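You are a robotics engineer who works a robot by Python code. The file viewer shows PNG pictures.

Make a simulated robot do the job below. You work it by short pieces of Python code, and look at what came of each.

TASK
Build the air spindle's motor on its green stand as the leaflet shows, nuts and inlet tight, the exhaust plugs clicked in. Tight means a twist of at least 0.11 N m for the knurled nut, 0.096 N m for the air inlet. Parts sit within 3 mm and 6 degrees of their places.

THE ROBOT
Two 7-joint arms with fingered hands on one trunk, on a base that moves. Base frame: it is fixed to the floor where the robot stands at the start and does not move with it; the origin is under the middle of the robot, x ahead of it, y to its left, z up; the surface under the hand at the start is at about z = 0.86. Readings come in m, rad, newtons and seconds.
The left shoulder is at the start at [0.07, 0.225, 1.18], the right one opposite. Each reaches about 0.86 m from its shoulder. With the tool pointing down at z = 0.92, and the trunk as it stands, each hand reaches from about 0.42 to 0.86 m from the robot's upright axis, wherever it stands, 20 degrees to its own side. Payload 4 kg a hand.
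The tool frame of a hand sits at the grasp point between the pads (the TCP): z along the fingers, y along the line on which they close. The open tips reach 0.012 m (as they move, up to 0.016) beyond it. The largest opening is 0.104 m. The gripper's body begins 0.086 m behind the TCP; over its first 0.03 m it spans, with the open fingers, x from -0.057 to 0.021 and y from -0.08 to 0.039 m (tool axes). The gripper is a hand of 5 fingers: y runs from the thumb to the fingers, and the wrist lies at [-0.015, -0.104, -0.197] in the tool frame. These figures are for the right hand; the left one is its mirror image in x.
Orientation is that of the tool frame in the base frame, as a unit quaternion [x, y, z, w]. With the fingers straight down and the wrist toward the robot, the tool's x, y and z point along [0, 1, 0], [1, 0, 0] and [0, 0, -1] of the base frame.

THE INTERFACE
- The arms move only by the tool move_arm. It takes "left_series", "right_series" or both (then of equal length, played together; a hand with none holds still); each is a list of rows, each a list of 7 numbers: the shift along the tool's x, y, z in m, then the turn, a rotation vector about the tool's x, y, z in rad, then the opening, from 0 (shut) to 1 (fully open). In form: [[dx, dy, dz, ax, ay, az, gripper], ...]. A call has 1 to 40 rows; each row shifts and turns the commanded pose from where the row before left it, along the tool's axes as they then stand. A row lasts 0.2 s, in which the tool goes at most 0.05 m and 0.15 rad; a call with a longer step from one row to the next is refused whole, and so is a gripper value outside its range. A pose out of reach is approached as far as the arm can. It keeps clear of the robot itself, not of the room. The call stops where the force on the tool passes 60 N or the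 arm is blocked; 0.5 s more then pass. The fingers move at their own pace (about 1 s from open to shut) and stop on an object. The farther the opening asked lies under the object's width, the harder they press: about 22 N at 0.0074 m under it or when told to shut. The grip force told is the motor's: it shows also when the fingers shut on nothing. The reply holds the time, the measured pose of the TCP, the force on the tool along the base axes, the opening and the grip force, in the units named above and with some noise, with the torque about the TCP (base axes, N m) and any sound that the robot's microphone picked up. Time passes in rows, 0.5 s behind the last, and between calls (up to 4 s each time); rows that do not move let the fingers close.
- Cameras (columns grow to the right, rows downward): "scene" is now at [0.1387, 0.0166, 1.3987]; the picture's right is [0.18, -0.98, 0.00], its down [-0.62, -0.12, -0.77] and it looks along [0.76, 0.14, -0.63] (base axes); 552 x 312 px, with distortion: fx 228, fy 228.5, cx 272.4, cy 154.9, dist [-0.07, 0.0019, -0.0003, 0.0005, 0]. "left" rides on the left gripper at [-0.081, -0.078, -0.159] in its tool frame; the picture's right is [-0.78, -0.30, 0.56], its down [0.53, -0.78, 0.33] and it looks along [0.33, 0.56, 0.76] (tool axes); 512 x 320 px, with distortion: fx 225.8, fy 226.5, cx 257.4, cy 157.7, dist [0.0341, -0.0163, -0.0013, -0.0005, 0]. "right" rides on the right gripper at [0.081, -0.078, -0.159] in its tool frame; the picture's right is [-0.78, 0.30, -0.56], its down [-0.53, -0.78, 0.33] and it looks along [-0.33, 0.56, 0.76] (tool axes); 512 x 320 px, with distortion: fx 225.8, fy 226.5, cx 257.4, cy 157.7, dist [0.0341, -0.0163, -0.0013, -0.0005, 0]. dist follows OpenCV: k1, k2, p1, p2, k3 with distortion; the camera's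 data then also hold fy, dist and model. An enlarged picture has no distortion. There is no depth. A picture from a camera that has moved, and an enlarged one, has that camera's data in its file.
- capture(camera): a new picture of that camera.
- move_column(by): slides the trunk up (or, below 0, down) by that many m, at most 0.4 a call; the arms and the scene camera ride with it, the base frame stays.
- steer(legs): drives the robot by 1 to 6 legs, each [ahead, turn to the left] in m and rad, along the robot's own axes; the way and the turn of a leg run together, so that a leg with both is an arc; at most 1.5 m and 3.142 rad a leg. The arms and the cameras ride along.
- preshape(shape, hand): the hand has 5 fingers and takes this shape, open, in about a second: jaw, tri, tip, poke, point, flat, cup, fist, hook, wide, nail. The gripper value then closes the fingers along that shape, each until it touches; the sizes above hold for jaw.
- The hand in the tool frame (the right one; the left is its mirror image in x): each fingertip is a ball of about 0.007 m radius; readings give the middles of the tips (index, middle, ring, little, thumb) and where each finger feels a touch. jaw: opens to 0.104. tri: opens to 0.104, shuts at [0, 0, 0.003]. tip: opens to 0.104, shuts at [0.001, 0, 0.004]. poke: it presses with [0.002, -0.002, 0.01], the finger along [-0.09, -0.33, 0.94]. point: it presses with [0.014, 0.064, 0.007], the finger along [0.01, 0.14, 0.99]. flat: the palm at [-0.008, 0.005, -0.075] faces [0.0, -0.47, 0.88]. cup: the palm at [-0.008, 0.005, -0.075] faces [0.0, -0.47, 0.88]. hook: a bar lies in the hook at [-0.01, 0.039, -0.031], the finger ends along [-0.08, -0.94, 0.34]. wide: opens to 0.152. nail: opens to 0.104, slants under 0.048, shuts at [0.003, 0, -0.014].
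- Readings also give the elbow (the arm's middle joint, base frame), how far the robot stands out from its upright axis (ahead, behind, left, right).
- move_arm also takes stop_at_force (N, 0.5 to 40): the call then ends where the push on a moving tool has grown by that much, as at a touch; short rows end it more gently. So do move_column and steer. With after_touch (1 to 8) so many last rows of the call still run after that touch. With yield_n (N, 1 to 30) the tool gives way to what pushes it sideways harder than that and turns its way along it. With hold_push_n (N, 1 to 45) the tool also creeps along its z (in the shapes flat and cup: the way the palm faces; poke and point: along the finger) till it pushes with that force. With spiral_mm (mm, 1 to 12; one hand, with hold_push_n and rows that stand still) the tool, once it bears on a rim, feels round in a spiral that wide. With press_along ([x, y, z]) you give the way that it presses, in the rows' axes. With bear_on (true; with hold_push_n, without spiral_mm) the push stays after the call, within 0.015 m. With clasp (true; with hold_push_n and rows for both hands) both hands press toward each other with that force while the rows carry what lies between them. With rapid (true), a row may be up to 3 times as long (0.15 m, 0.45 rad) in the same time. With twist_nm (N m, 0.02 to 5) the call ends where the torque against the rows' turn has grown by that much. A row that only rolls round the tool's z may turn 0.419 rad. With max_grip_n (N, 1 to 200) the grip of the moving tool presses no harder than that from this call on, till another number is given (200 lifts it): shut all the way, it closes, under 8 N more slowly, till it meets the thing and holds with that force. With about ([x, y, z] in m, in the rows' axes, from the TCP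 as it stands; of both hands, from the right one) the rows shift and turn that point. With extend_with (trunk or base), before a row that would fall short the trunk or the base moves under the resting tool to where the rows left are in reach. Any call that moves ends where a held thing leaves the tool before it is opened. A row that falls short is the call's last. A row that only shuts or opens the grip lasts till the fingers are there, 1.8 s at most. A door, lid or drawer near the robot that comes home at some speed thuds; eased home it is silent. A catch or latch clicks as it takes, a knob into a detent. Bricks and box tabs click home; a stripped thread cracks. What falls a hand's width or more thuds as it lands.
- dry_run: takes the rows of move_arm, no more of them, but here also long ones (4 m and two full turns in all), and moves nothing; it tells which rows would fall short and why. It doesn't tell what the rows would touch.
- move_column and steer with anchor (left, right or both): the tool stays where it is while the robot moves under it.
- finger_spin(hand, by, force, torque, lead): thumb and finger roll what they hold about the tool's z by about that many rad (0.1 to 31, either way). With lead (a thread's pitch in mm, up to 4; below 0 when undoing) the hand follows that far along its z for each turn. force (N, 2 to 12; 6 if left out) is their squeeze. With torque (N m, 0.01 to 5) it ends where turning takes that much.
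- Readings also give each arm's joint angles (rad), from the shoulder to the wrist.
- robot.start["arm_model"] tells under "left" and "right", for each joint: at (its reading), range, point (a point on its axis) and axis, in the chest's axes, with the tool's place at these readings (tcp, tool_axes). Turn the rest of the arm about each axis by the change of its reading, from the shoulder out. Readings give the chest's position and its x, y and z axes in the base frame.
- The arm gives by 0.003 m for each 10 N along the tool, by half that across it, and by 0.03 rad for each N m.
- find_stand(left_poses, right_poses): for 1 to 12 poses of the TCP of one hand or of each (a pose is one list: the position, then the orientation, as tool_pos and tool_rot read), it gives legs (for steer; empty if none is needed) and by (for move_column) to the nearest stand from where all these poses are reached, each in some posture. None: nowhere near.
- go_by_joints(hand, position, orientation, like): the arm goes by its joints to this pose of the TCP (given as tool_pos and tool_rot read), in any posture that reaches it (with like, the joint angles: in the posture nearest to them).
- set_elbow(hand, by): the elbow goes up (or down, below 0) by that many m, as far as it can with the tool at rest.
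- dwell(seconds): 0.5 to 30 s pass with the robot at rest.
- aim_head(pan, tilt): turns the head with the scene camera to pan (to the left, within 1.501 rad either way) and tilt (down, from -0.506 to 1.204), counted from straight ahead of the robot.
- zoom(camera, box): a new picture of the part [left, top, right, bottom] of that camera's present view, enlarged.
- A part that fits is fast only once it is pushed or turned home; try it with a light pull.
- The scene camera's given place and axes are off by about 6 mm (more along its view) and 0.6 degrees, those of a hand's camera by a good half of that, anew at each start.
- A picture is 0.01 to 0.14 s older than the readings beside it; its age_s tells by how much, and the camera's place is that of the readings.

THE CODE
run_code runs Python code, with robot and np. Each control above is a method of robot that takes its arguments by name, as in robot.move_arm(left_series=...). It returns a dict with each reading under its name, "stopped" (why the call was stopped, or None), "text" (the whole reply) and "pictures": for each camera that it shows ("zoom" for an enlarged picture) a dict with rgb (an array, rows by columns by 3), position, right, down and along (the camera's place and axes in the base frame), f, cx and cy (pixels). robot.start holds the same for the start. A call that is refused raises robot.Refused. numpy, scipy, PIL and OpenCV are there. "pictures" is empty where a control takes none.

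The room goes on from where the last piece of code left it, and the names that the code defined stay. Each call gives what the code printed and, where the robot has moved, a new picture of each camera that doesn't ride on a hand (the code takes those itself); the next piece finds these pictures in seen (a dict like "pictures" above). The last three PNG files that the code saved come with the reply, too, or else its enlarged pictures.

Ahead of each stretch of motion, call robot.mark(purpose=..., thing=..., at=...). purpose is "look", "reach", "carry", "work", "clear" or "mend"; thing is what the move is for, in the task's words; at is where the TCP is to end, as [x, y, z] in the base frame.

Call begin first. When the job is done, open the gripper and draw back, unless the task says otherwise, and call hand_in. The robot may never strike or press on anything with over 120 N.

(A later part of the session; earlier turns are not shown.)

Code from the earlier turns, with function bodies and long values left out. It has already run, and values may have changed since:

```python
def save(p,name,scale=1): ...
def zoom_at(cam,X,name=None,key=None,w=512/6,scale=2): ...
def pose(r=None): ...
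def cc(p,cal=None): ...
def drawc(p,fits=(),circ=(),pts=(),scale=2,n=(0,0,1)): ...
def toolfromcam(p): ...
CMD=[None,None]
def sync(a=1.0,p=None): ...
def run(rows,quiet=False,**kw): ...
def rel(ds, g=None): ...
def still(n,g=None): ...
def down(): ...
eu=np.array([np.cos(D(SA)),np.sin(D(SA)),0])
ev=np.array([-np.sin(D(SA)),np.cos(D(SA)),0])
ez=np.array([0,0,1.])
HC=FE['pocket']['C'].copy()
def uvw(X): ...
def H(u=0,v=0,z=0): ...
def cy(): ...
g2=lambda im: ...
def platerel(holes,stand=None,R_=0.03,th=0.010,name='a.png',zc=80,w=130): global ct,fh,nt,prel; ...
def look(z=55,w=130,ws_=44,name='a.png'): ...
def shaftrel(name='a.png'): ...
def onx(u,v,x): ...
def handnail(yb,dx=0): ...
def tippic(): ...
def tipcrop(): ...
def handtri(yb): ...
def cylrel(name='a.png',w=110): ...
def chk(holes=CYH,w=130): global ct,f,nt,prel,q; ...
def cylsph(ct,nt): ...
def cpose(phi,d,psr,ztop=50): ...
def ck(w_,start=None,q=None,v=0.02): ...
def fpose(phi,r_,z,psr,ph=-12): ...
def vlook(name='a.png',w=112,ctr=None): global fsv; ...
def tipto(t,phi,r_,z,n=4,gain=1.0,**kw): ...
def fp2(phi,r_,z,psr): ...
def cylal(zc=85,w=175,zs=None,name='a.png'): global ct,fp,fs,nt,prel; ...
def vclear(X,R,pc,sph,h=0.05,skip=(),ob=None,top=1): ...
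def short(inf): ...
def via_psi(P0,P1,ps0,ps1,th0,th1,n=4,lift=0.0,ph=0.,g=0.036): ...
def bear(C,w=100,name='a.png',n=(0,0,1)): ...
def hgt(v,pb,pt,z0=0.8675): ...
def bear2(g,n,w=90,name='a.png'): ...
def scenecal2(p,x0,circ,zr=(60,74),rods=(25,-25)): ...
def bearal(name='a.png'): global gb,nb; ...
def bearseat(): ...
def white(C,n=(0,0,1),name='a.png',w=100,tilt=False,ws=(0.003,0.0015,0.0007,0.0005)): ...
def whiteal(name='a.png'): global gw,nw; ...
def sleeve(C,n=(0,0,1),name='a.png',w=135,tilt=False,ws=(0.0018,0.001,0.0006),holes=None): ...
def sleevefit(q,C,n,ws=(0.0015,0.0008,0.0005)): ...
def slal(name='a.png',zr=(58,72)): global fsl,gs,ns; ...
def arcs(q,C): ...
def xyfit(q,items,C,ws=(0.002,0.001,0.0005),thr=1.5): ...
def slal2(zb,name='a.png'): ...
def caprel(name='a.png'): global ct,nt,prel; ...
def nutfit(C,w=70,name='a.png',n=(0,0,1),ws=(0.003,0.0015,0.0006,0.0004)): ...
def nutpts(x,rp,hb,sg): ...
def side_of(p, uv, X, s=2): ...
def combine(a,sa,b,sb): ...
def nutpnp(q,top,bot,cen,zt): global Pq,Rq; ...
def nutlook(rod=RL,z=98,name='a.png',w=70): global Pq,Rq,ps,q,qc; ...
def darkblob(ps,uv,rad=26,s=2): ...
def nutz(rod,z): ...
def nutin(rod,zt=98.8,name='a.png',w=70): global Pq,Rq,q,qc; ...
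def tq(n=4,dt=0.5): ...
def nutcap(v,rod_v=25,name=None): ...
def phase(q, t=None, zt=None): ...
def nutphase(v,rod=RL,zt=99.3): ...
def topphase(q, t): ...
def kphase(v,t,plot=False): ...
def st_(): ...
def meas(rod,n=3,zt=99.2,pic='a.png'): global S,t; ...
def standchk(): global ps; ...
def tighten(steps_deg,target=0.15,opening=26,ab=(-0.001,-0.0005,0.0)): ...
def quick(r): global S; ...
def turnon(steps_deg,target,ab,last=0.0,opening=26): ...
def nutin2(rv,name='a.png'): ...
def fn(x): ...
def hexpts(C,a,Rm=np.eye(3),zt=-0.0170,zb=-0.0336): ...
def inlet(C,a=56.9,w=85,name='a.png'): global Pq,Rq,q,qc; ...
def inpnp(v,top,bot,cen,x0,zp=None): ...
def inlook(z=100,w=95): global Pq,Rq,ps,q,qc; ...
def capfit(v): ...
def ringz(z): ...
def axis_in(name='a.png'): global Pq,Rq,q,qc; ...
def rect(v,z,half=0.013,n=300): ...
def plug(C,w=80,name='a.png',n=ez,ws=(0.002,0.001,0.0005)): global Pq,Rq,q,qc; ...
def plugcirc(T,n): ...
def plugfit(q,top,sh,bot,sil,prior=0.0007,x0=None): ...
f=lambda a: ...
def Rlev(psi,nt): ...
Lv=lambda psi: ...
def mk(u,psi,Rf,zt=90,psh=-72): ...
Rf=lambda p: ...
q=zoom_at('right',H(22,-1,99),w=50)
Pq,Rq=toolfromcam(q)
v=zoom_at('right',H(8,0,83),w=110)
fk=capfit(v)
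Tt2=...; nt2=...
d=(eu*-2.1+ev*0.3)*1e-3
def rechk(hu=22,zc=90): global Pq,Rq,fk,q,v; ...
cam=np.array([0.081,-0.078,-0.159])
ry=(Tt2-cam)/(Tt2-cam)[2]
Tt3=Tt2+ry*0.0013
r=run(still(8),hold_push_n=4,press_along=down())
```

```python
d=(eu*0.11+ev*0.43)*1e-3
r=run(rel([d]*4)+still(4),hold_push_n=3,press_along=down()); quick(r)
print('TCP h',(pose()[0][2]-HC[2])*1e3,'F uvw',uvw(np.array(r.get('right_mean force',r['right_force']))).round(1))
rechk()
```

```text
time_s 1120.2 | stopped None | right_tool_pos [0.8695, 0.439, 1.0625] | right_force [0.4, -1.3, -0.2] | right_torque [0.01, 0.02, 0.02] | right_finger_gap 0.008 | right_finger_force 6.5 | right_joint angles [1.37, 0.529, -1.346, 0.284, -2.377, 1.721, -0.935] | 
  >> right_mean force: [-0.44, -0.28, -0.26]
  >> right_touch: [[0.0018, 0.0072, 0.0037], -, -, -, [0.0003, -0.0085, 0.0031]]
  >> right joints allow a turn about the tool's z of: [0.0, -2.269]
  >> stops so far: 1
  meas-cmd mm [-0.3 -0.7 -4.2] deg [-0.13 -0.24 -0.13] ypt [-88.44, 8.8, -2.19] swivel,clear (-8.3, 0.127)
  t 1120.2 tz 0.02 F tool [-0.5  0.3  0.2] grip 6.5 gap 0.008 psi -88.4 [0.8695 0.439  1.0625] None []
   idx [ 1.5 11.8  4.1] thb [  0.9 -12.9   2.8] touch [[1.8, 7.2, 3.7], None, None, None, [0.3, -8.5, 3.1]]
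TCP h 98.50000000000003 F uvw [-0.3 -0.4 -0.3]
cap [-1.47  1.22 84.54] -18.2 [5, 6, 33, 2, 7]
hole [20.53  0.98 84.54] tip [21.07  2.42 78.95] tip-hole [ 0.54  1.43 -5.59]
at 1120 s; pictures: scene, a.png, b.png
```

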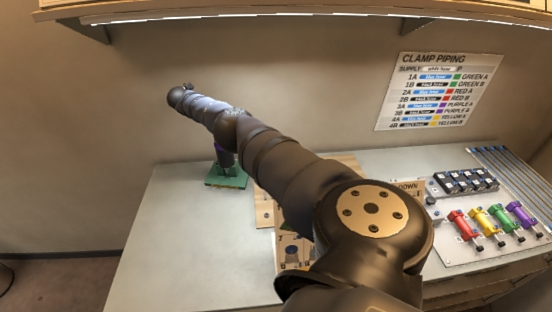

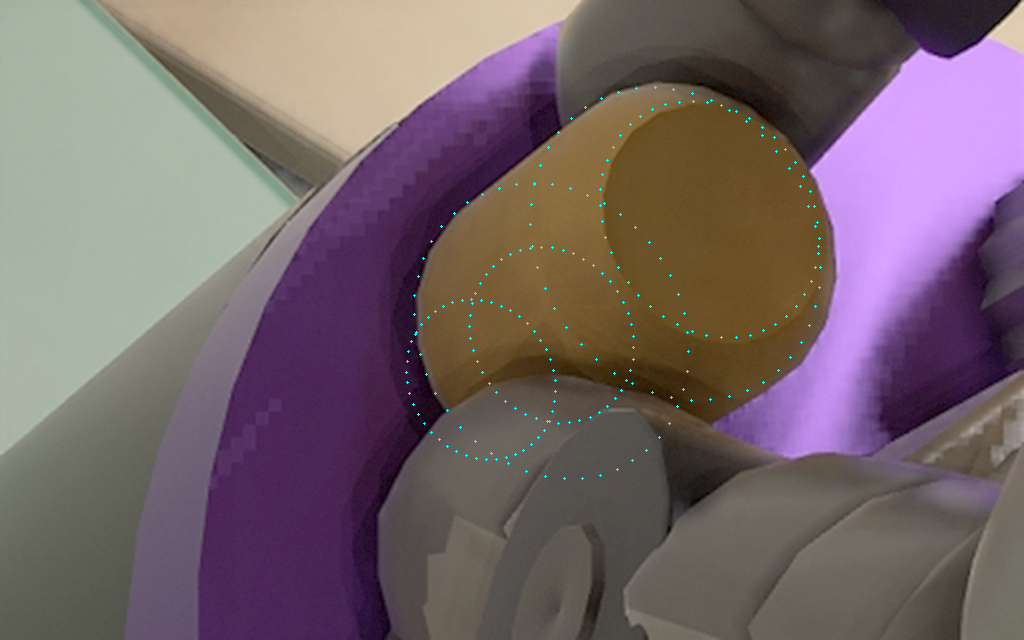

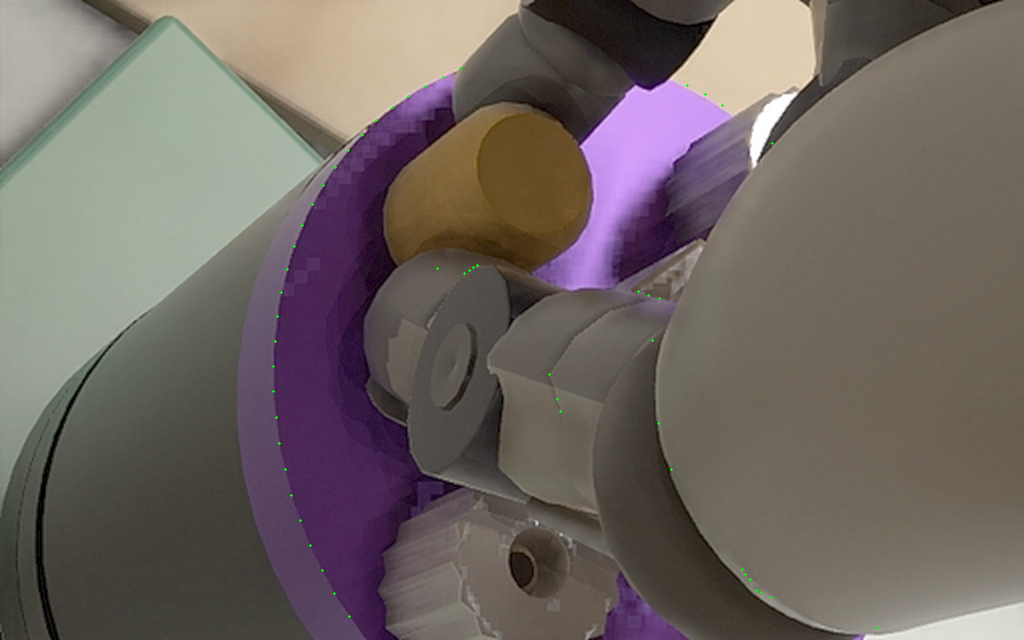

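```python
r=run(rel([[0,-0.0002,-0.0015]]*5),stop_at_force=8); quick(r)
print('TCP h',(pose()[0][2]-HC[2])*1e3,'F uvw',uvw(np.array(r.get('right_mean force',r['right_force']))).round(1)); print(r['text'][:300])
rechk()
```

```text
time_s 1121.3 | stopped stopped in row 3 (right hand): the force on the tool changed by as much as was asked; the commanded pose now lies on the row's line, as far along as the tool got | right_tool_pos [0.869, 0.4386, 1.0606] | right_force [-0.1, 0.3, -0.1] | right_torque [-0.01, 0.0, 0.0] | right_finger_gap 0.0065 | right_finger_force 7.4 | right_joint angles [1.365, 0.538, -1.346, 0.302, -2.375, 1.724, -0.93] | 
  >> right_touch: [[0.0009, 0.0068, 0.0038], -, -, -, [0.0001, -0.008, 0.0037]]
  >> right joints allow a turn about the tool's z of: [0.0, -2.269]
  >> stops so far: 1
  >> stopped in row 3 (right hand): the force on the tool changed by as much as was asked; the commanded pose now lies on the row's line, as far along as the tool got
  meas-cmd mm [-0.8 -0.1  5.6] deg [-0.13 -0.12 -0.13] ypt [-88.44, 8.68, -2.19] swivel,clear (-8.1, 0.125)
  t 1121.3 tz 0.0 F tool [-0.1 -0.3  0.1] grip 7.4 gap 0.0065 psi -88.4 [0.869  0.4386 1.0606] stopped in row 3 (right hand): the force on the tool changed by as much as was asked; the commanded pose now lies on the row's line, as far along as the tool got []
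   idx [1.8 7.9 3.7] thb [ -0.3 -10.1   2. ] touch [[0.9, 6.8, 3.8], None, None, None, [0.1, -8.0, 3.7]]
TCP h 96.60000000000002 F uvw [-0.2  0.3 -0.1]
time_s: 1121.3
left_tool_pos: [0.0538, 0.9119, 1.3201]
left_tool_rot: [0.342, 0.94, 0.0, 0.001]
left_force: [1.2, 0.3, 0.4]
left_torque: [0.0, 0.01, 0.02]
left_finger_gap: 0.1039
left_finger_force: 0.0
left_shape: jaw
left_fingertips: [[-0.0062, 0.0581, 0.0024], [0.0113, 0.0587, 0.004], [0.0278, 0.0
cap [-1.18 -0.15 81.67] -13.6 [6, 4, 33, 2, 2]
hole [20.77  1.37 81.67] tip [21.6   1.33 78.4 ] tip-hole [ 0.83 -0.03 -3.26]
at 1121 s; pictures: scene, a.png, b.png
```

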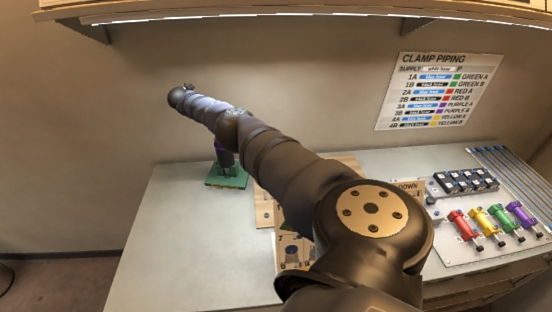

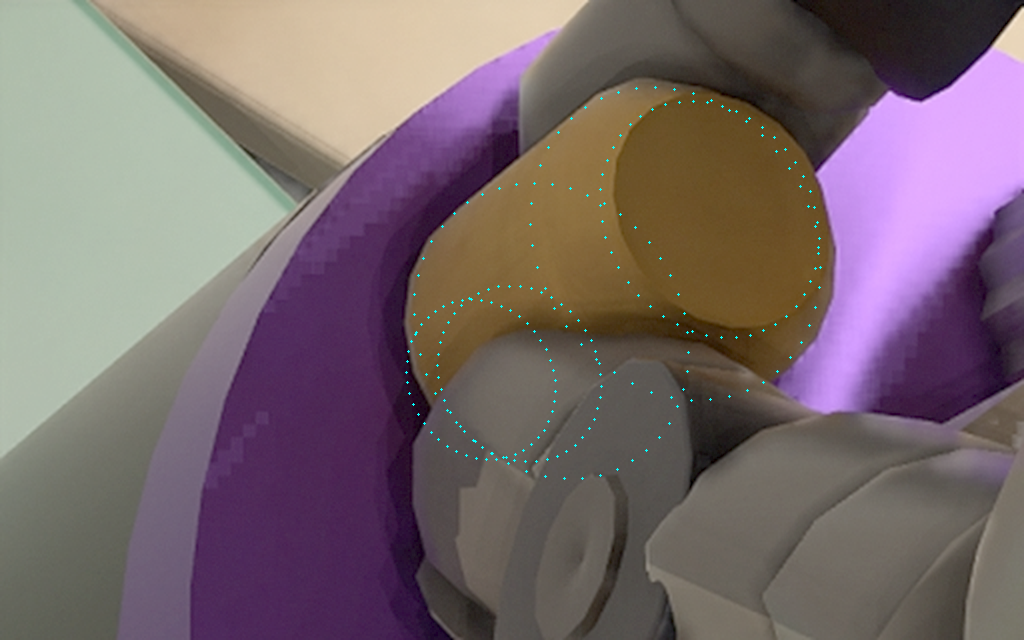

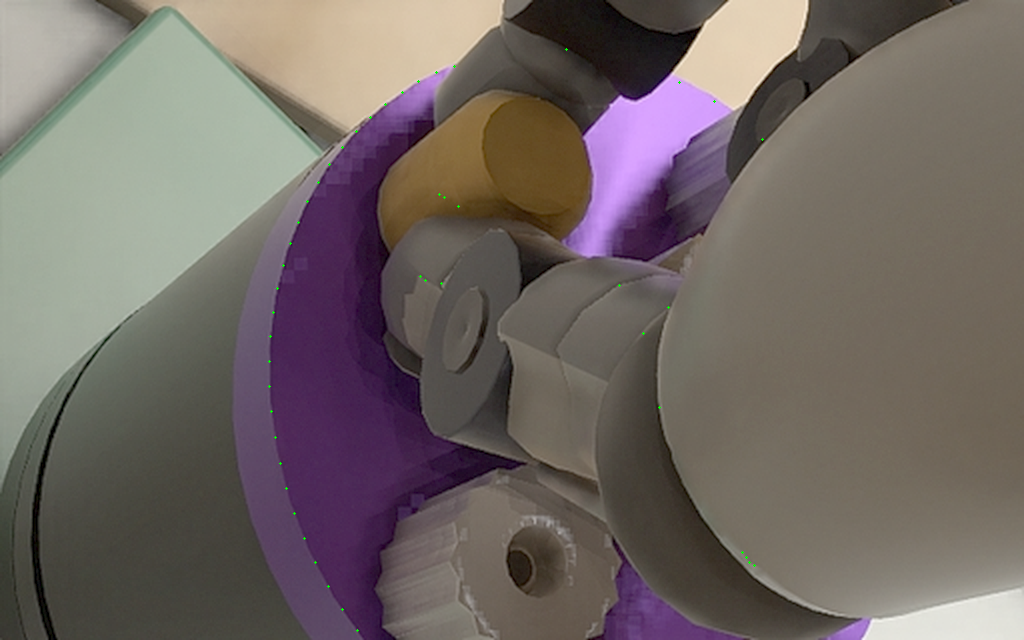

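```python
r=run(still(1,17)+rel([[0,0,0.004]],17),stop_at_force=4); quick(r)
print('TCP h',(pose()[0][2]-HC[2])*1e3)
rechk()
```

```text
Traceback (most recent call last):
  File "code520", line 1, in <module>
    r=run(still(1,17)+rel([[0,0,0.004]],17),stop_at_force=4); quick(r)
  File "code27", line 14, in run
    r=robot.move_arm(right_series=rows,**kw); G['g']=rows[-1][6]
Refused: 163.46153846153848 is not a number from 0 to 1
at 1121 s; pictures: none, as the robot has not moved
```

```python
r=run(still(1,0.018)+rel([[0,0,0.0042]],0.018),stop_at_force=4); quick(r)
print('TCP h',(pose()[0][2]-HC[2])*1e3)
rechk()
```

```text
time_s 1123.0 | stopped None | right_tool_pos [0.8696, 0.4396, 1.066] | right_force [0.7, -0.1, 0.2] | right_torque [-0.02, -0.03, 0.01] | right_finger_gap 0.0171 | right_finger_force 0.1 | right_joint angles [1.374, 0.538, -1.349, 0.3, -2.375, 1.73, -0.934] | 
  >> right joints allow a turn about the tool's z of: [0.0, -2.269]
  >> stops so far: 1
  meas-cmd mm [-0.2  0.9  1.2] deg [-0.13 -0.24 -0.13] ypt [-88.44, 8.8, -2.19] swivel,clear (-8.2, 0.127)
  t 1123.0 tz 0.01 F tool [ 0.7  0.1 -0.1] grip 0.1 gap 0.0171 psi -88.4 [0.8696 0.4396 1.066 ] None []
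   idx [ 0.6 15.4  3.5] thb [ -0.4 -16.7   3.6] touch []
TCP h 102.00000000000009
cap [-1.08 -0.4  82.42] -18.3 [4, 5, 31, 8, 11]
hole [20.92 -0.67 82.42] tip [21.49  1.48 82.06] tip-hole [ 0.58  2.15 -0.36]
at 1123 s; pictures: scene, a.png, b.png
```

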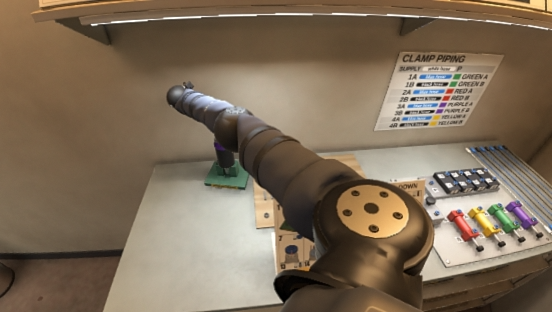

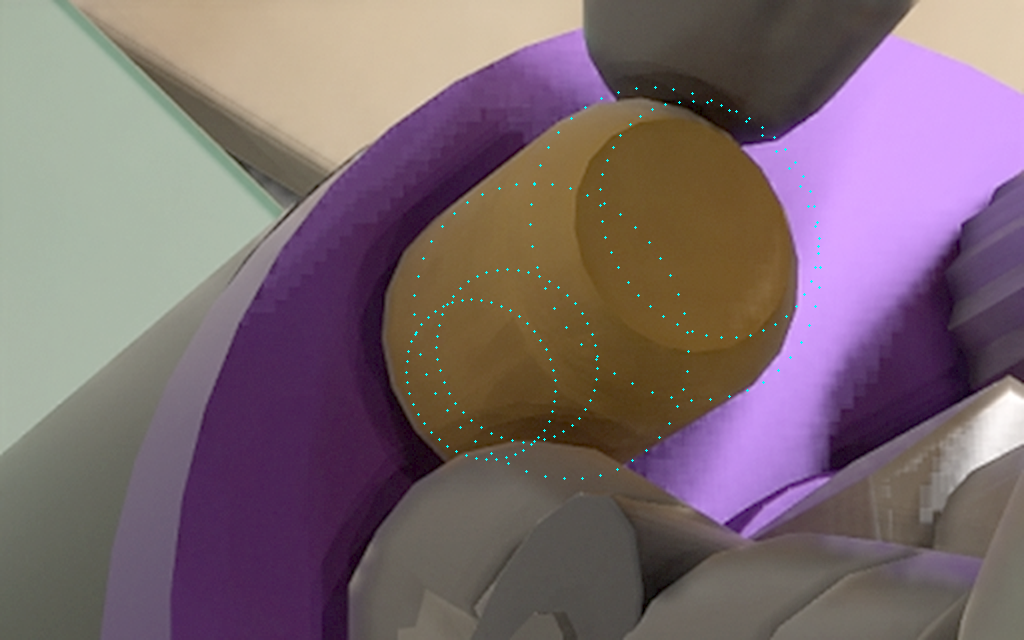

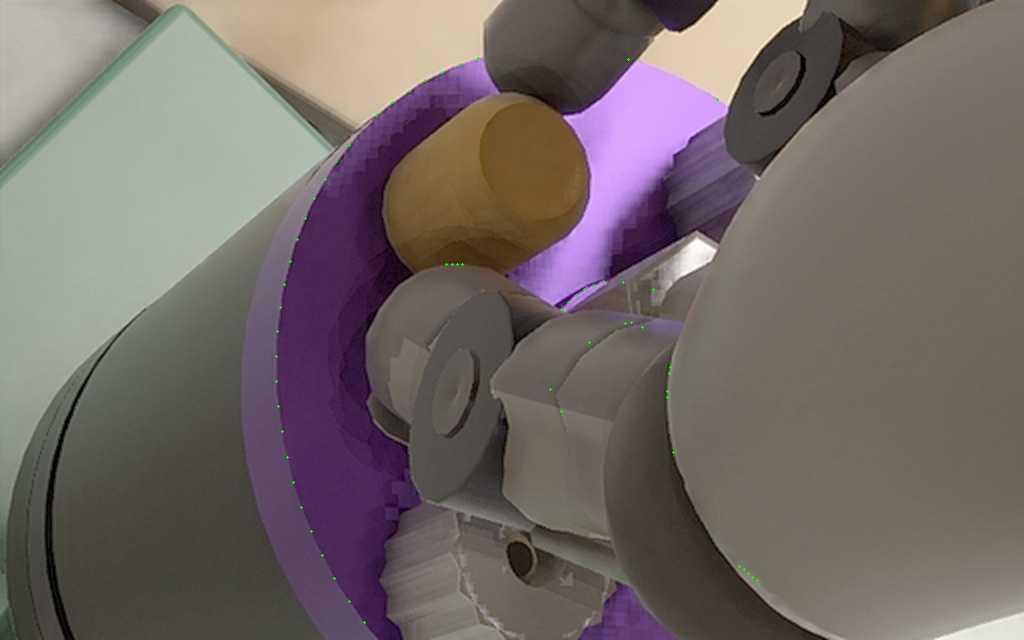

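```python
Ta,na=plugfit(q,[(575,205),(582,255),(610,305),(660,342),(710,352),(760,330),(788,285),(785,220),(750,160),(700,123),(660,119),(620,132),(588,165)],
 [(640,97),(590,108),(555,128),(797,270),(790,325),(755,380)],[(402,255),(385,295),(385,350),(402,410),(440,460)],[(440,220),(490,178),(535,143),(730,398),(680,430),(630,462)],prior=0.01)
cam_=cc(q)['position']; T=Pq+Rq@Ta; n=Rq@na; print('axis',np.rad2deg(uvw(n)[:2]).round(1))
for h in(99.6,100.6,101.6,102.6):
    z=fk['C'][2]+(h-82.8)*1e-3; X=cam_+(T-cam_)*(z-cam_[2])/(T[2]-cam_[2]); B=X-n*(h-82.8)*1e-3
    print(h,'foot rel cap centre',(uvw(B-fk['C'])*1e3).round(2),'top in tool',(Rq.T@(X-Pq)*1e3).round(1))
```

```text
top in tool [ 1.99  0.45 -2.56] axis in tool [ 0.108  0.103 -0.989] grip [ 1.33 -0.18  3.5 ] rt 5.54 rms 1.19 world tilt [-2.3 -3.7]
axis [-1.  -4.2]
99.6 foot rel cap centre [22.08 -0.7   0.05] top in tool [-0.2  2.6  1.7]
100.6 foot rel cap centre [22.24 -0.02  0.05] top in tool [0.3 2.1 0.8]
101.6 foot rel cap centre [22.41  0.66  0.05] top in tool [ 0.8  1.7 -0.2]
102.6 foot rel cap centre [22.57  1.34  0.06] top in tool [ 1.3  1.2 -1.1]
at 1123 s; pictures: b.png
```

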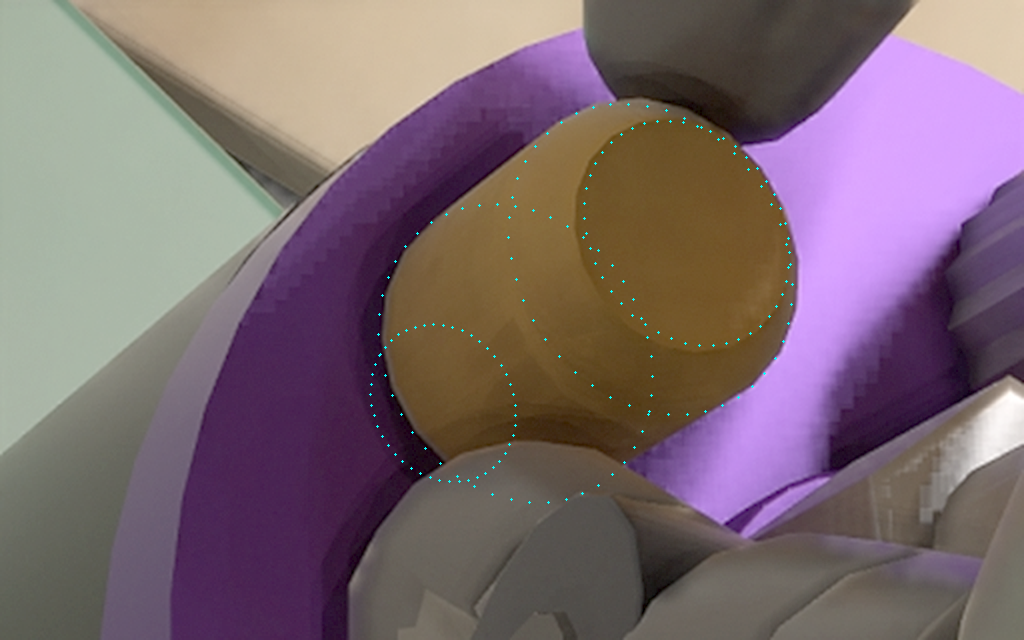

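```python
R=CMD[1]; d=R@np.array([0,0.0013,0])+[0,0,-0.0022]
r=run(rel([d],0.018)+still(2,0),max_grip_n=9); quick(r)
print('TCP h',(pose()[0][2]-HC[2])*1e3,'F uvw',uvw(np.array(r.get('right_mean force',r['right_force']))).round(1))
rechk()
```

```text
time_s 1124.5 | stopped None | right_tool_pos [0.8688, 0.4385, 1.0621] | right_force [-0.2, -0.3, 0.5] | right_torque [-0.02, 0.0, 0.04] | right_finger_gap 0.0108 | right_finger_force 8.5 | right_joint angles [1.368, 0.539, -1.347, 0.305, -2.374, 1.728, -0.93] | 
  >> right_mean force: [-0.06, 0.14, 0.08]
  >> right_touch: [[-0.0011, 0.007, 0.0036], -, -, -, [0.0016, -0.0083, 0.0033]]
  >> right joints allow a turn about the tool's z of: [0.0, -2.269]
  >> stops so far: 1
  meas-cmd mm [-1.   1.1 -0.5] deg [-0.13 -0.24 -0.13] ypt [-88.44, 8.8, -2.19] swivel,clear (-8.2, 0.126)
  t 1124.5 tz 0.04 F tool [-0.  -0.1 -0.1] grip 8.5 gap 0.0108 psi -88.4 [0.8688 0.4385 1.0621] None []
   idx [ 1.7 10.9  4. ] thb [ -0.2 -13.4   2.2] touch [[-1.1, 7.0, 3.6], None, None, None, [1.6, -8.3, 3.3]]
TCP h 98.10000000000008 F uvw [-0.1  0.1  0.1]
cap [-1.68  1.   82.92] -16.3 [2, 6, 32, 3, 4]
hole [20.31  1.48 82.92] tip [21.12  2.36 80.9 ] tip-hole [ 0.81  0.88 -2.02]
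at 1124 s; pictures: scene, a.png, b.png
```

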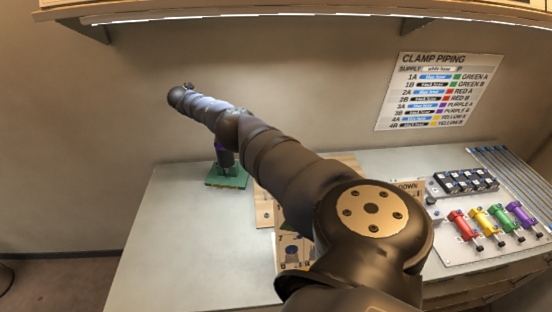

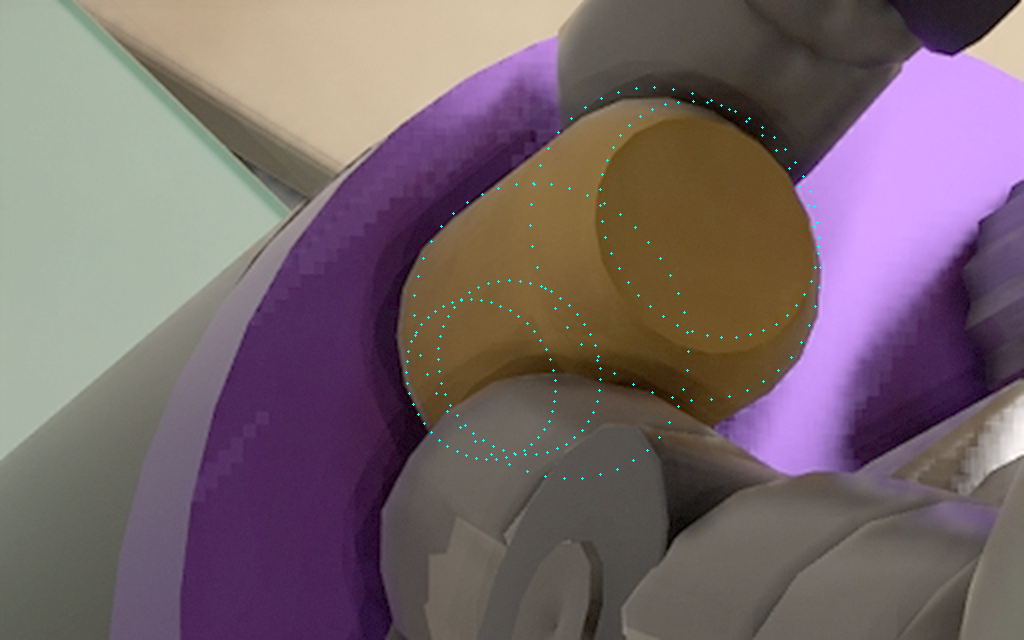

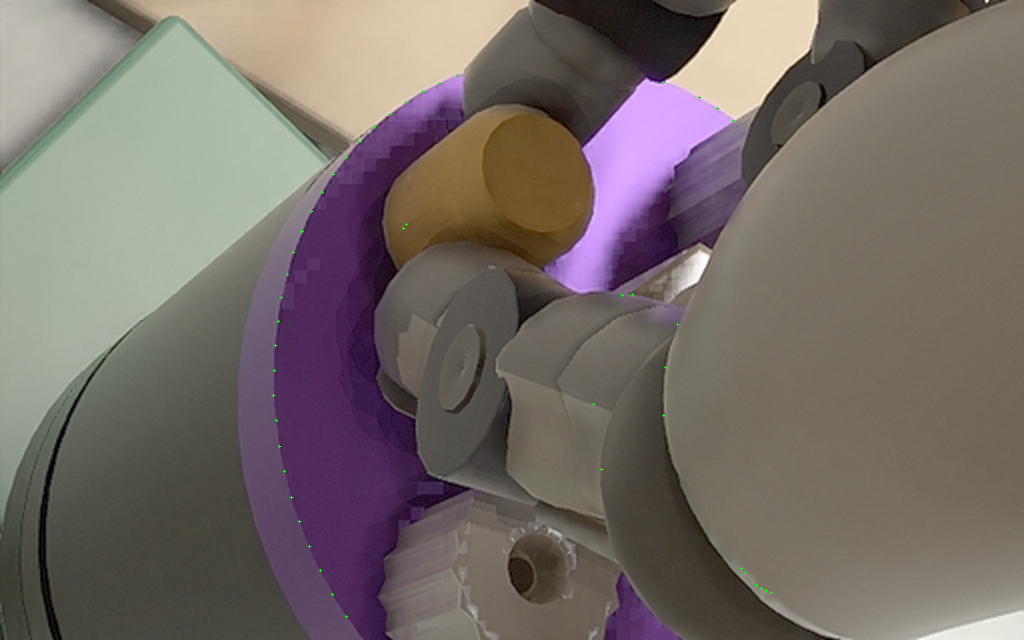

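```python
def snd(r): print([l for l in r['text'].split('\n') if any(k in l.lower() for k in('sound','heard','click','crack','thud'))],[k for k in r if 'sound' in k or 'heard' in k])
r=run(rel([[0,0,-0.0015]]*6),stop_at_force=14); quick(r); snd(r)
print('TCP h',(pose()[0][2]-HC[2])*1e3,'F uvw',uvw(np.array(r.get('right_mean force',r['right_force']))).round(1))
rechk()
```

```text
time_s 1126.2 | stopped stopped in row 6 (right hand): the force on the tool changed by as much as was asked; the commanded pose now lies on the row's line, as far along as the tool got | right_tool_pos [0.8662, 0.4349, 1.0602] | right_force [-4.5, -2.9, 1.6] | right_torque [-0.08, 0.14, -0.24] | right_finger_gap 0.009 | right_finger_force 9.1 | right_joint angles [1.363, 0.541, -1.347, 0.304, -2.37, 1.735, -0.925] | 
  >> right_touch: [[0.0034, 0.0028, 0.0023], -, -, -, [-0.0026, -0.0105, -0.0011]]
  >> right joints allow a turn about the tool's z of: [0.0, -2.269]
  >> heard: snap
  >> stops so far: 1
  >> stopped in row 6 (right hand): the force on the tool changed by as much as was asked; the commanded pose now lies on the row's line, as far along as the tool got
  meas-cmd mm [-3.6 -2.5  6.6] deg [-0.44  0.09 -0.62] ypt [-88.92, 8.46, -2.49] swivel,clear (-8.0, 0.124)
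  t 1126.2 tz -0.24 F tool [-4.3  2.9 -2.1] grip 9.1 gap 0.009 psi -88.9 [0.8662 0.4349 1.0602] stopped in row 6 (right hand): the force on the tool changed by as much as was asked; the commanded pose now lies on the row's line, as far along as the tool got ['heard: snap']
   idx [2.3 3.4 2.5] thb [-3.  -9.3  1. ] touch [[3.4, 2.8, 2.3], None, None, None, [-2.6, -10.5, -1.1]]
['heard: snap'] ['heard']
TCP h 96.20000000000006 F uvw [-3.4 -4.1  1.6]
cap [-1.05  1.18 81.95] -17.4 [0, 7, 31, 0, 11]
hole [20.95  1.22 81.95] tip [20.95 -3.18 77.63] tip-hole [-0.   -4.4  -4.32]
at 1133 s; pictures: scene, a.png, b.png
```

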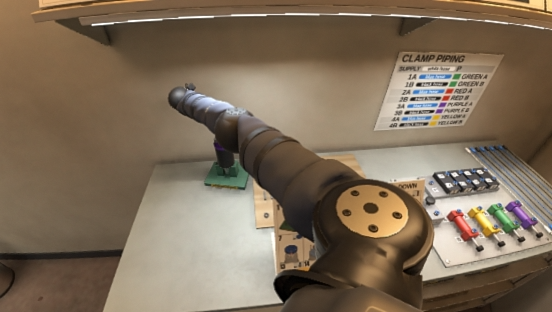

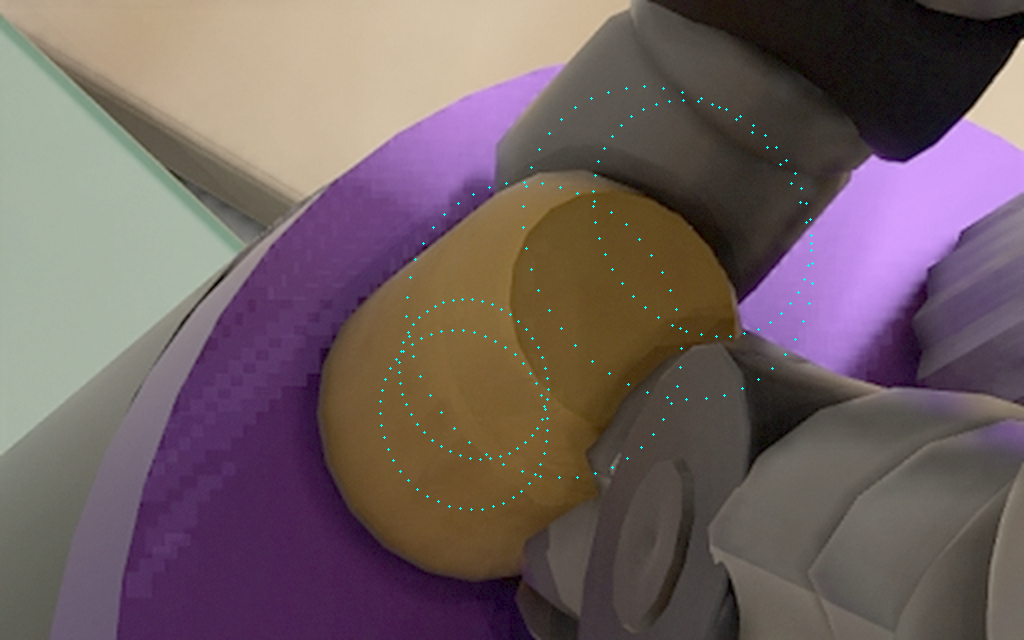

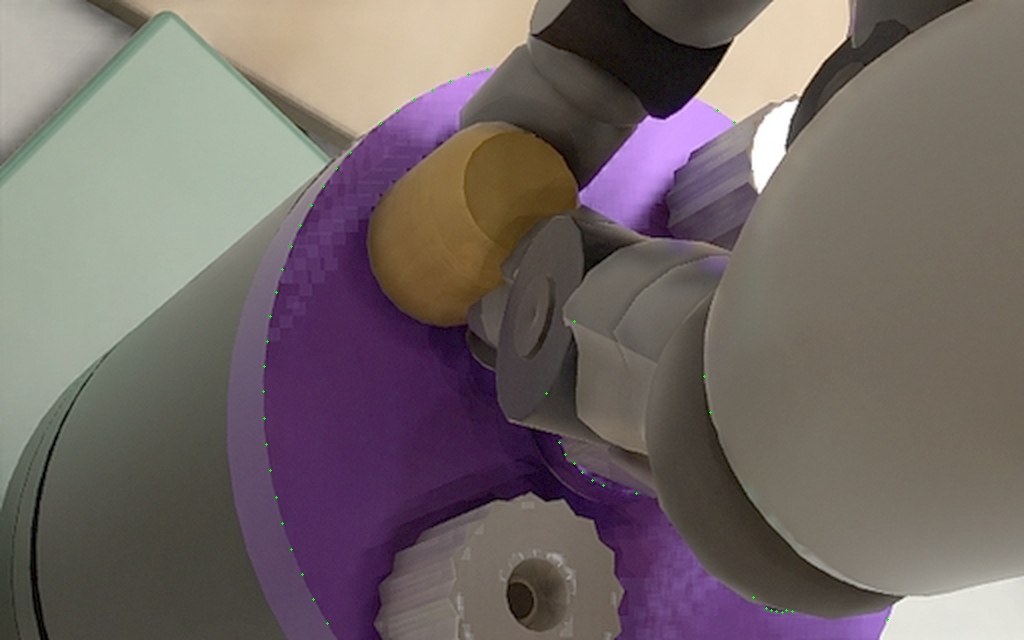

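```python
r=run(rel([[0,0,0.001]]*4),stop_at_force=4); quick(r); snd(r)
print('TCP h',(pose()[0][2]-HC[2])*1e3,'F uvw',uvw(np.array(r.get('right_mean force',r['right_force']))).round(1))
rechk()
```

```text
time_s 1138.0 | stopped stopped in row 2 (right hand): the force on the tool changed by as much as was asked; the commanded pose now lies on the row's line, as far along as the tool got | right_tool_pos [0.868, 0.433, 1.0611] | right_force [4.2, -2.5, 2.1] | right_torque [-0.04, 0.01, -0.36] | right_finger_gap 0.0013 | right_finger_force 9.1 | right_joint angles [1.368, 0.539, -1.349, 0.29, -2.372, 1.738, -0.916] | 
  >> right_touch: [[0.001, -0.0012, 0.0021], -, -, -, [-0.0053, -0.0108, 0.0025]]
  >> right joints allow a turn about the tool's z of: [0.0, -2.269]
  >> stops so far: 1
  >> stopped in row 2 (right hand): the force on the tool changed by as much as was asked; the commanded pose now lies on the row's line, as far along as the tool got
  meas-cmd mm [ 1.8 -1.9 -3.1] deg [-0.02 -0.14 -1.26] ypt [-90.19, 8.6, -2.51] swivel,clear (-8.0, 0.126)
  t 1138.0 tz -0.36 F tool [ 4.5  2.6 -1.3] grip 9.1 gap 0.0013 psi -90.2 [0.868  0.433  1.0611] stopped in row 2 (right hand): the force on the tool changed by as much as was asked; the commanded pose now lies on the row's line, as far along as the tool got []
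   idx [2.5 1.7 2.1] thb [-5.9 -9.5  2.8] touch [[1.0, -1.2, 2.1], None, None, None, [-5.3, -10.8, 2.5]]
[] []
TCP h 97.09999999999997 F uvw [ 4.8 -1.1  2.1]
cap [-1.8   2.01 82.1 ] -15.7 [0, 23, 33, 3, 12]
hole [20.19  2.71 82.1 ] tip [22.87 -4.51 78.46] tip-hole [ 2.68 -7.22 -3.64]
at 1141 s; pictures: scene, a.png, b.png
```

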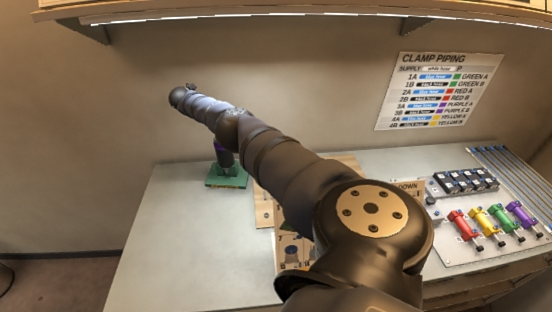

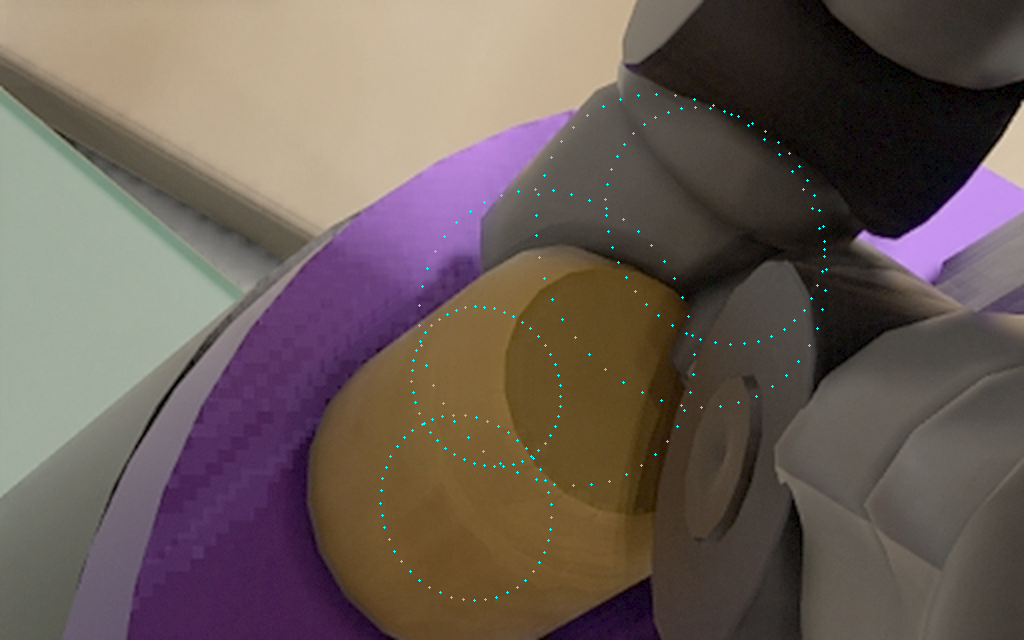

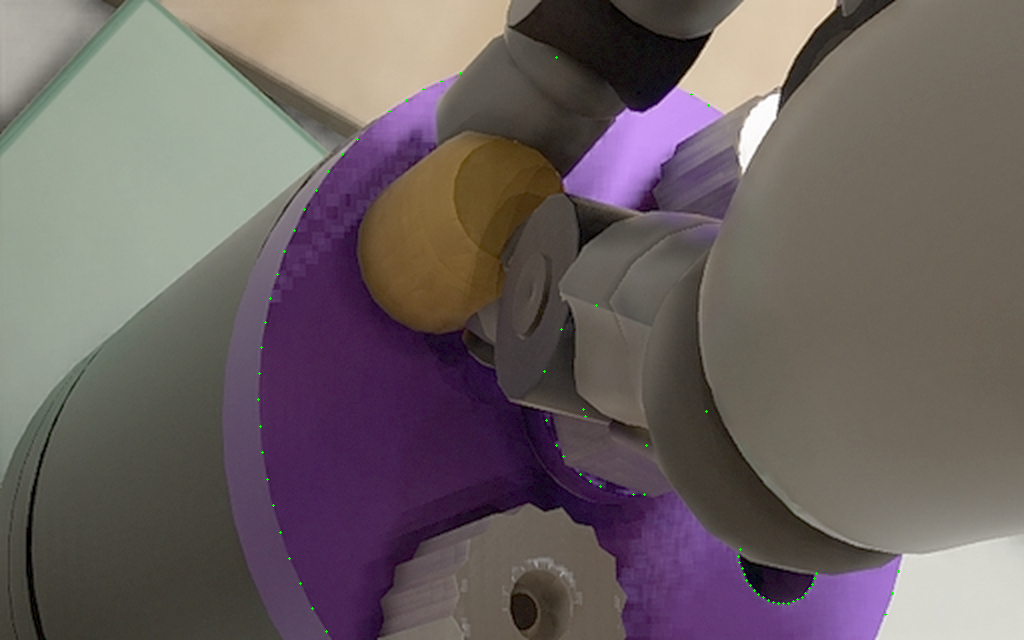

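```python
r=run(still(2,0.021)); quick(r); snd(r); sync(1)
print('TCP uvh',(uvw(pose()[0]-HC)*1e3).round(1),'F uvw',uvw(np.array(r.get('right_mean force',r['right_force']))).round(1))
rechk()
```

```text
time_s 1142.0 | stopped None | right_tool_pos [0.8664, 0.4235, 1.0629] | right_force [-8.3, -16.7, 0.9] | right_torque [0.01, 0.33, 0.18] | right_finger_gap 0.0208 | right_finger_force 0.2 | right_joint angles [1.363, 0.543, -1.351, 0.284, -2.37, 1.74, -0.937] | 
  >> right_mean force: [-3.32, -9.06, 0.55]
  >> right_touch: [-, -, -, -, [-0.0047, -0.0186, 0.0002]]
  >> right joints allow a turn about the tool's z of: [0.0, -2.269]
  >> stops so far: 1
  meas-cmd mm [-1.6 -9.5  1.8] deg [-0.47  0.81  0.18] ypt [-89.97, 7.79, -2.99] swivel,clear (-7.7, 0.123)
  t 1142.0 tz 0.18 F tool [-3.3  9.1 -0.5] grip 0.2 gap 0.0208 psi -90.0 [0.8664 0.4235 1.0629] None []
   idx [-0.6 17.9  3.7] thb [ -3.3 -11.8   2. ] touch [None, None, None, None, [-4.7, -18.6, 0.2]]
[] []
TCP uvh [ 21.3 -14.8  98.9] F uvw [-0.4 -9.6  0.6]
cap [-0.82  0.41 81.92] -13.9 [1, 27, 44, 0, 9]
hole [21.13  1.83 81.92] tip [ 23.31 -15.46  77.75] tip-hole [  2.18 -17.29  -4.17]
at 1142 s; pictures: scene, a.png, b.png
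```

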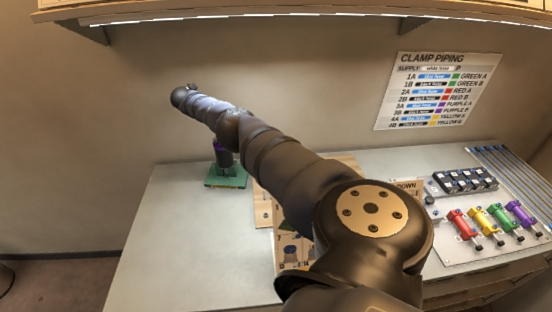

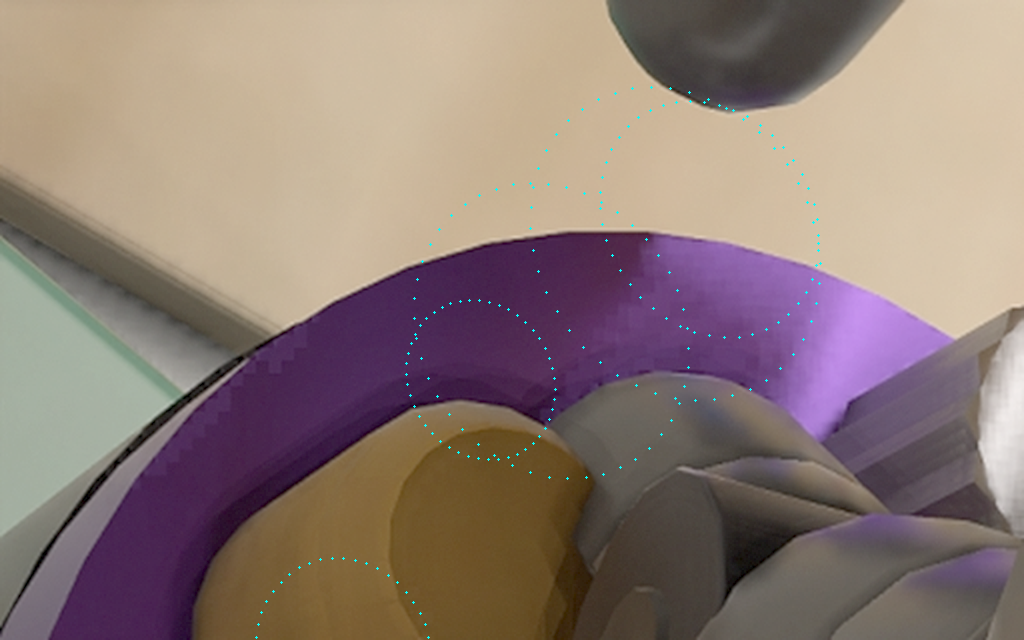

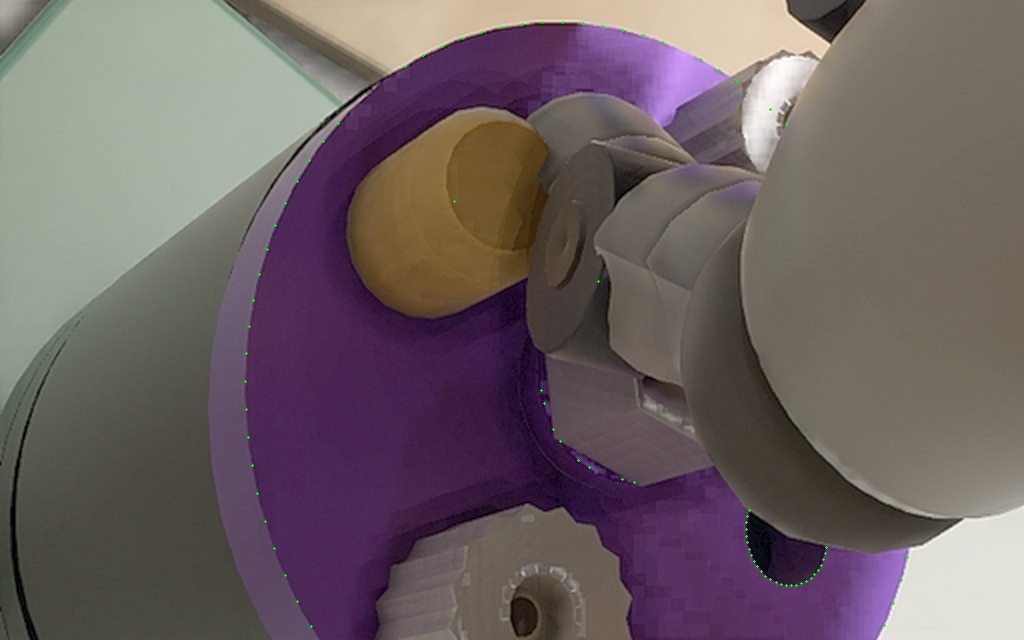

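```python
d=(eu*1.5+ev*-10.5+ez*3)*1e-3
robot.mark(purpose='mend',thing='exhaust plug',at=[float(x) for x in CMD[0]+d+[0,0,0.02]])
r=run(rel([d],0.011)); quick(r); snd(r); sync(1)
print('TCP uvh',(uvw(pose()[0]-HC)*1e3).round(1),'F uvw',uvw(np.array(r.get('right_mean force',r['right_force']))).round(1))
v=zoom_at('right',H(8,0,90),w=120); fk=capfit(v); save({'rgb':g2(drawc(v,[fk]))},'b.png')
```

```text
time_s 1142.9 | stopped None | right_tool_pos [0.8677, 0.4222, 1.0621] | right_force [6.4, 0.5, 0.0] | right_torque [-0.21, 0.89, -0.32] | right_finger_gap 0.0106 | right_finger_force 0.1 | right_joint angles [1.351, 0.62, -1.342, 0.428, -2.354, 1.789, -0.899] | 
  >> right_touch: [-, -, -, -, [-0.007, -0.0224, -0.0182]]
  >> right joints allow a turn about the tool's z of: [0.0, -2.269]
  >> stops so far: 1
  meas-cmd mm [ 3.   9.2 -3.8] deg [0.32 0.36 0.36] ypt [-89.6, 7.44, -2.67] swivel,clear (-7.7, 0.119)
  t 1142.9 tz -0.32 F tool [ 6.4 -0.5  0.8] grip 0.1 gap 0.0106 psi -89.6 [0.8677 0.4222 1.0621] None []
   idx [ 0.8 12.7  4.6] thb [ -5.2 -11.    1.8] touch [None, None, None, None, [-7.0, -22.4, -18.2]]
[] []
TCP uvh [ 23.  -15.7  98.1] F uvw [6.  2.4 0. ]
cap [-0.84  0.41 82.  ] -13.8 [0, 42, 45, 3, 10]
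at 1143 s; pictures: scene, b.png
```

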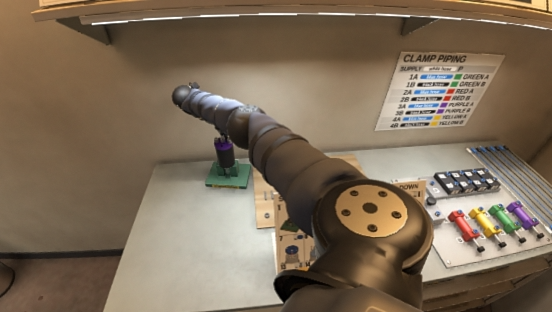

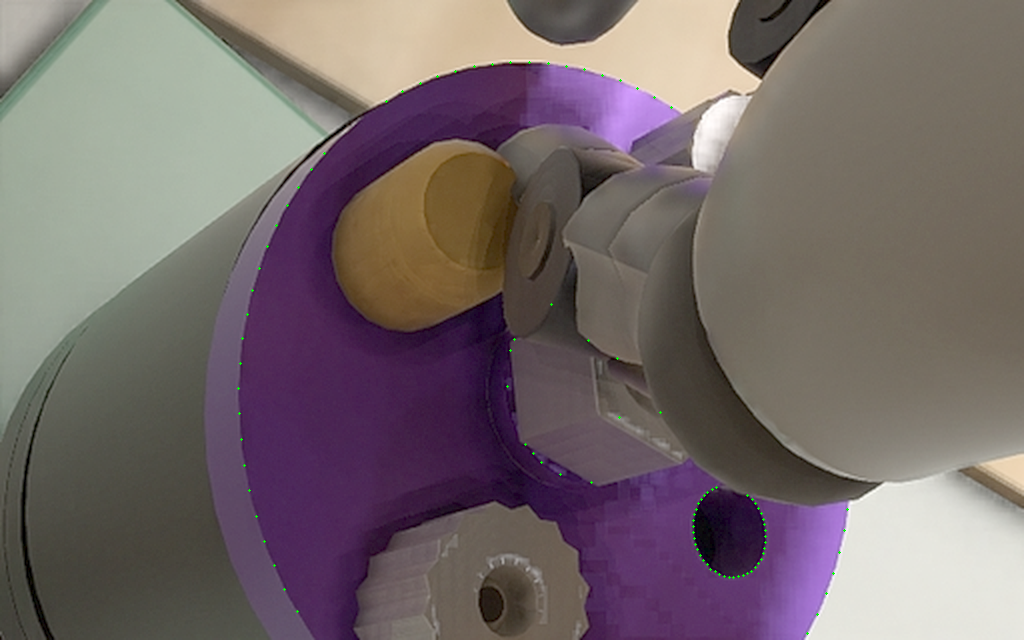

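```python
g=0.011/0.104
rows=[[0,0.002,0,0,-0.026,0,g],[0.0005,0.003,-0.0005,0,-0.02,0,g],[0.001,0.004,-0.003,0,0,0,g]]
print(robot.dry_run(right_series=rows)['text'][:300])
r=run(rows,stop_at_force=15); quick(r); snd(r); sync(1)
print('TCP uvh',(uvw(pose()[0]-HC)*1e3).round(1),'F uvw',uvw(np.array(r.get('right_mean force',r['right_force']))).round(1))
v=zoom_at('right',H(8,0,90),w=120); fk=capfit(v); save({'rgb':g2(drawc(v,[fk]))},'b.png')
```

```text
every row is in reach
right fingertips at the last pose, as now bent (base frame): [[0.869, 0.402, 1.064], [0.854, 0.421, 1.113], [0.837, 0.424, 1.12], [0.826, 0.426, 1.125], [0.863, 0.426, 1.065]]
time_s 1144.0 | stopped None | right_tool_pos [0.8648, 0.4157, 1.0635] | right_force [-3.2, -0.2, -7.5] | right_torque [-0.14, 0.51, 0.03] | right_finger_gap 0.0116 | right_finger_force 0.1 | right_joint angles [1.368, 0.585, -1.349, 0.325, -2.349, 1.777, -0.981] | 
  >> right_touch: [-, -, -, -, [0.0, -0.0266, 0.0051]]
  >> right joints allow a turn about the tool's z of: [0.0, -2.269]
  >> stops so far: 1
  meas-cmd mm [-4.2  2.3 -2.6] deg [-0.24  0.24  0.39] ypt [-89.2, 4.56, -2.9] swivel,clear (-7.6, 0.123)
  t 1144.0 tz 0.03 F tool [-3.8 -0.2  7.2] grip 0.1 gap 0.0116 psi -89.2 [0.8648 0.4157 1.0635] None []
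   idx [ 0.8 12.7  4.6] thb [ -2.6 -18.8   4.9] touch [None, None, None, None, [0.0, -26.6, 5.1]]
[] []
TCP uvh [ 22.2 -22.8  99.5] F uvw [-3.  -1.2 -7.5]
cap [-1.19  1.49 82.61] -13.9 [0, 48, 48, 4, 8]
at 1144 s; pictures: scene, b.png
```

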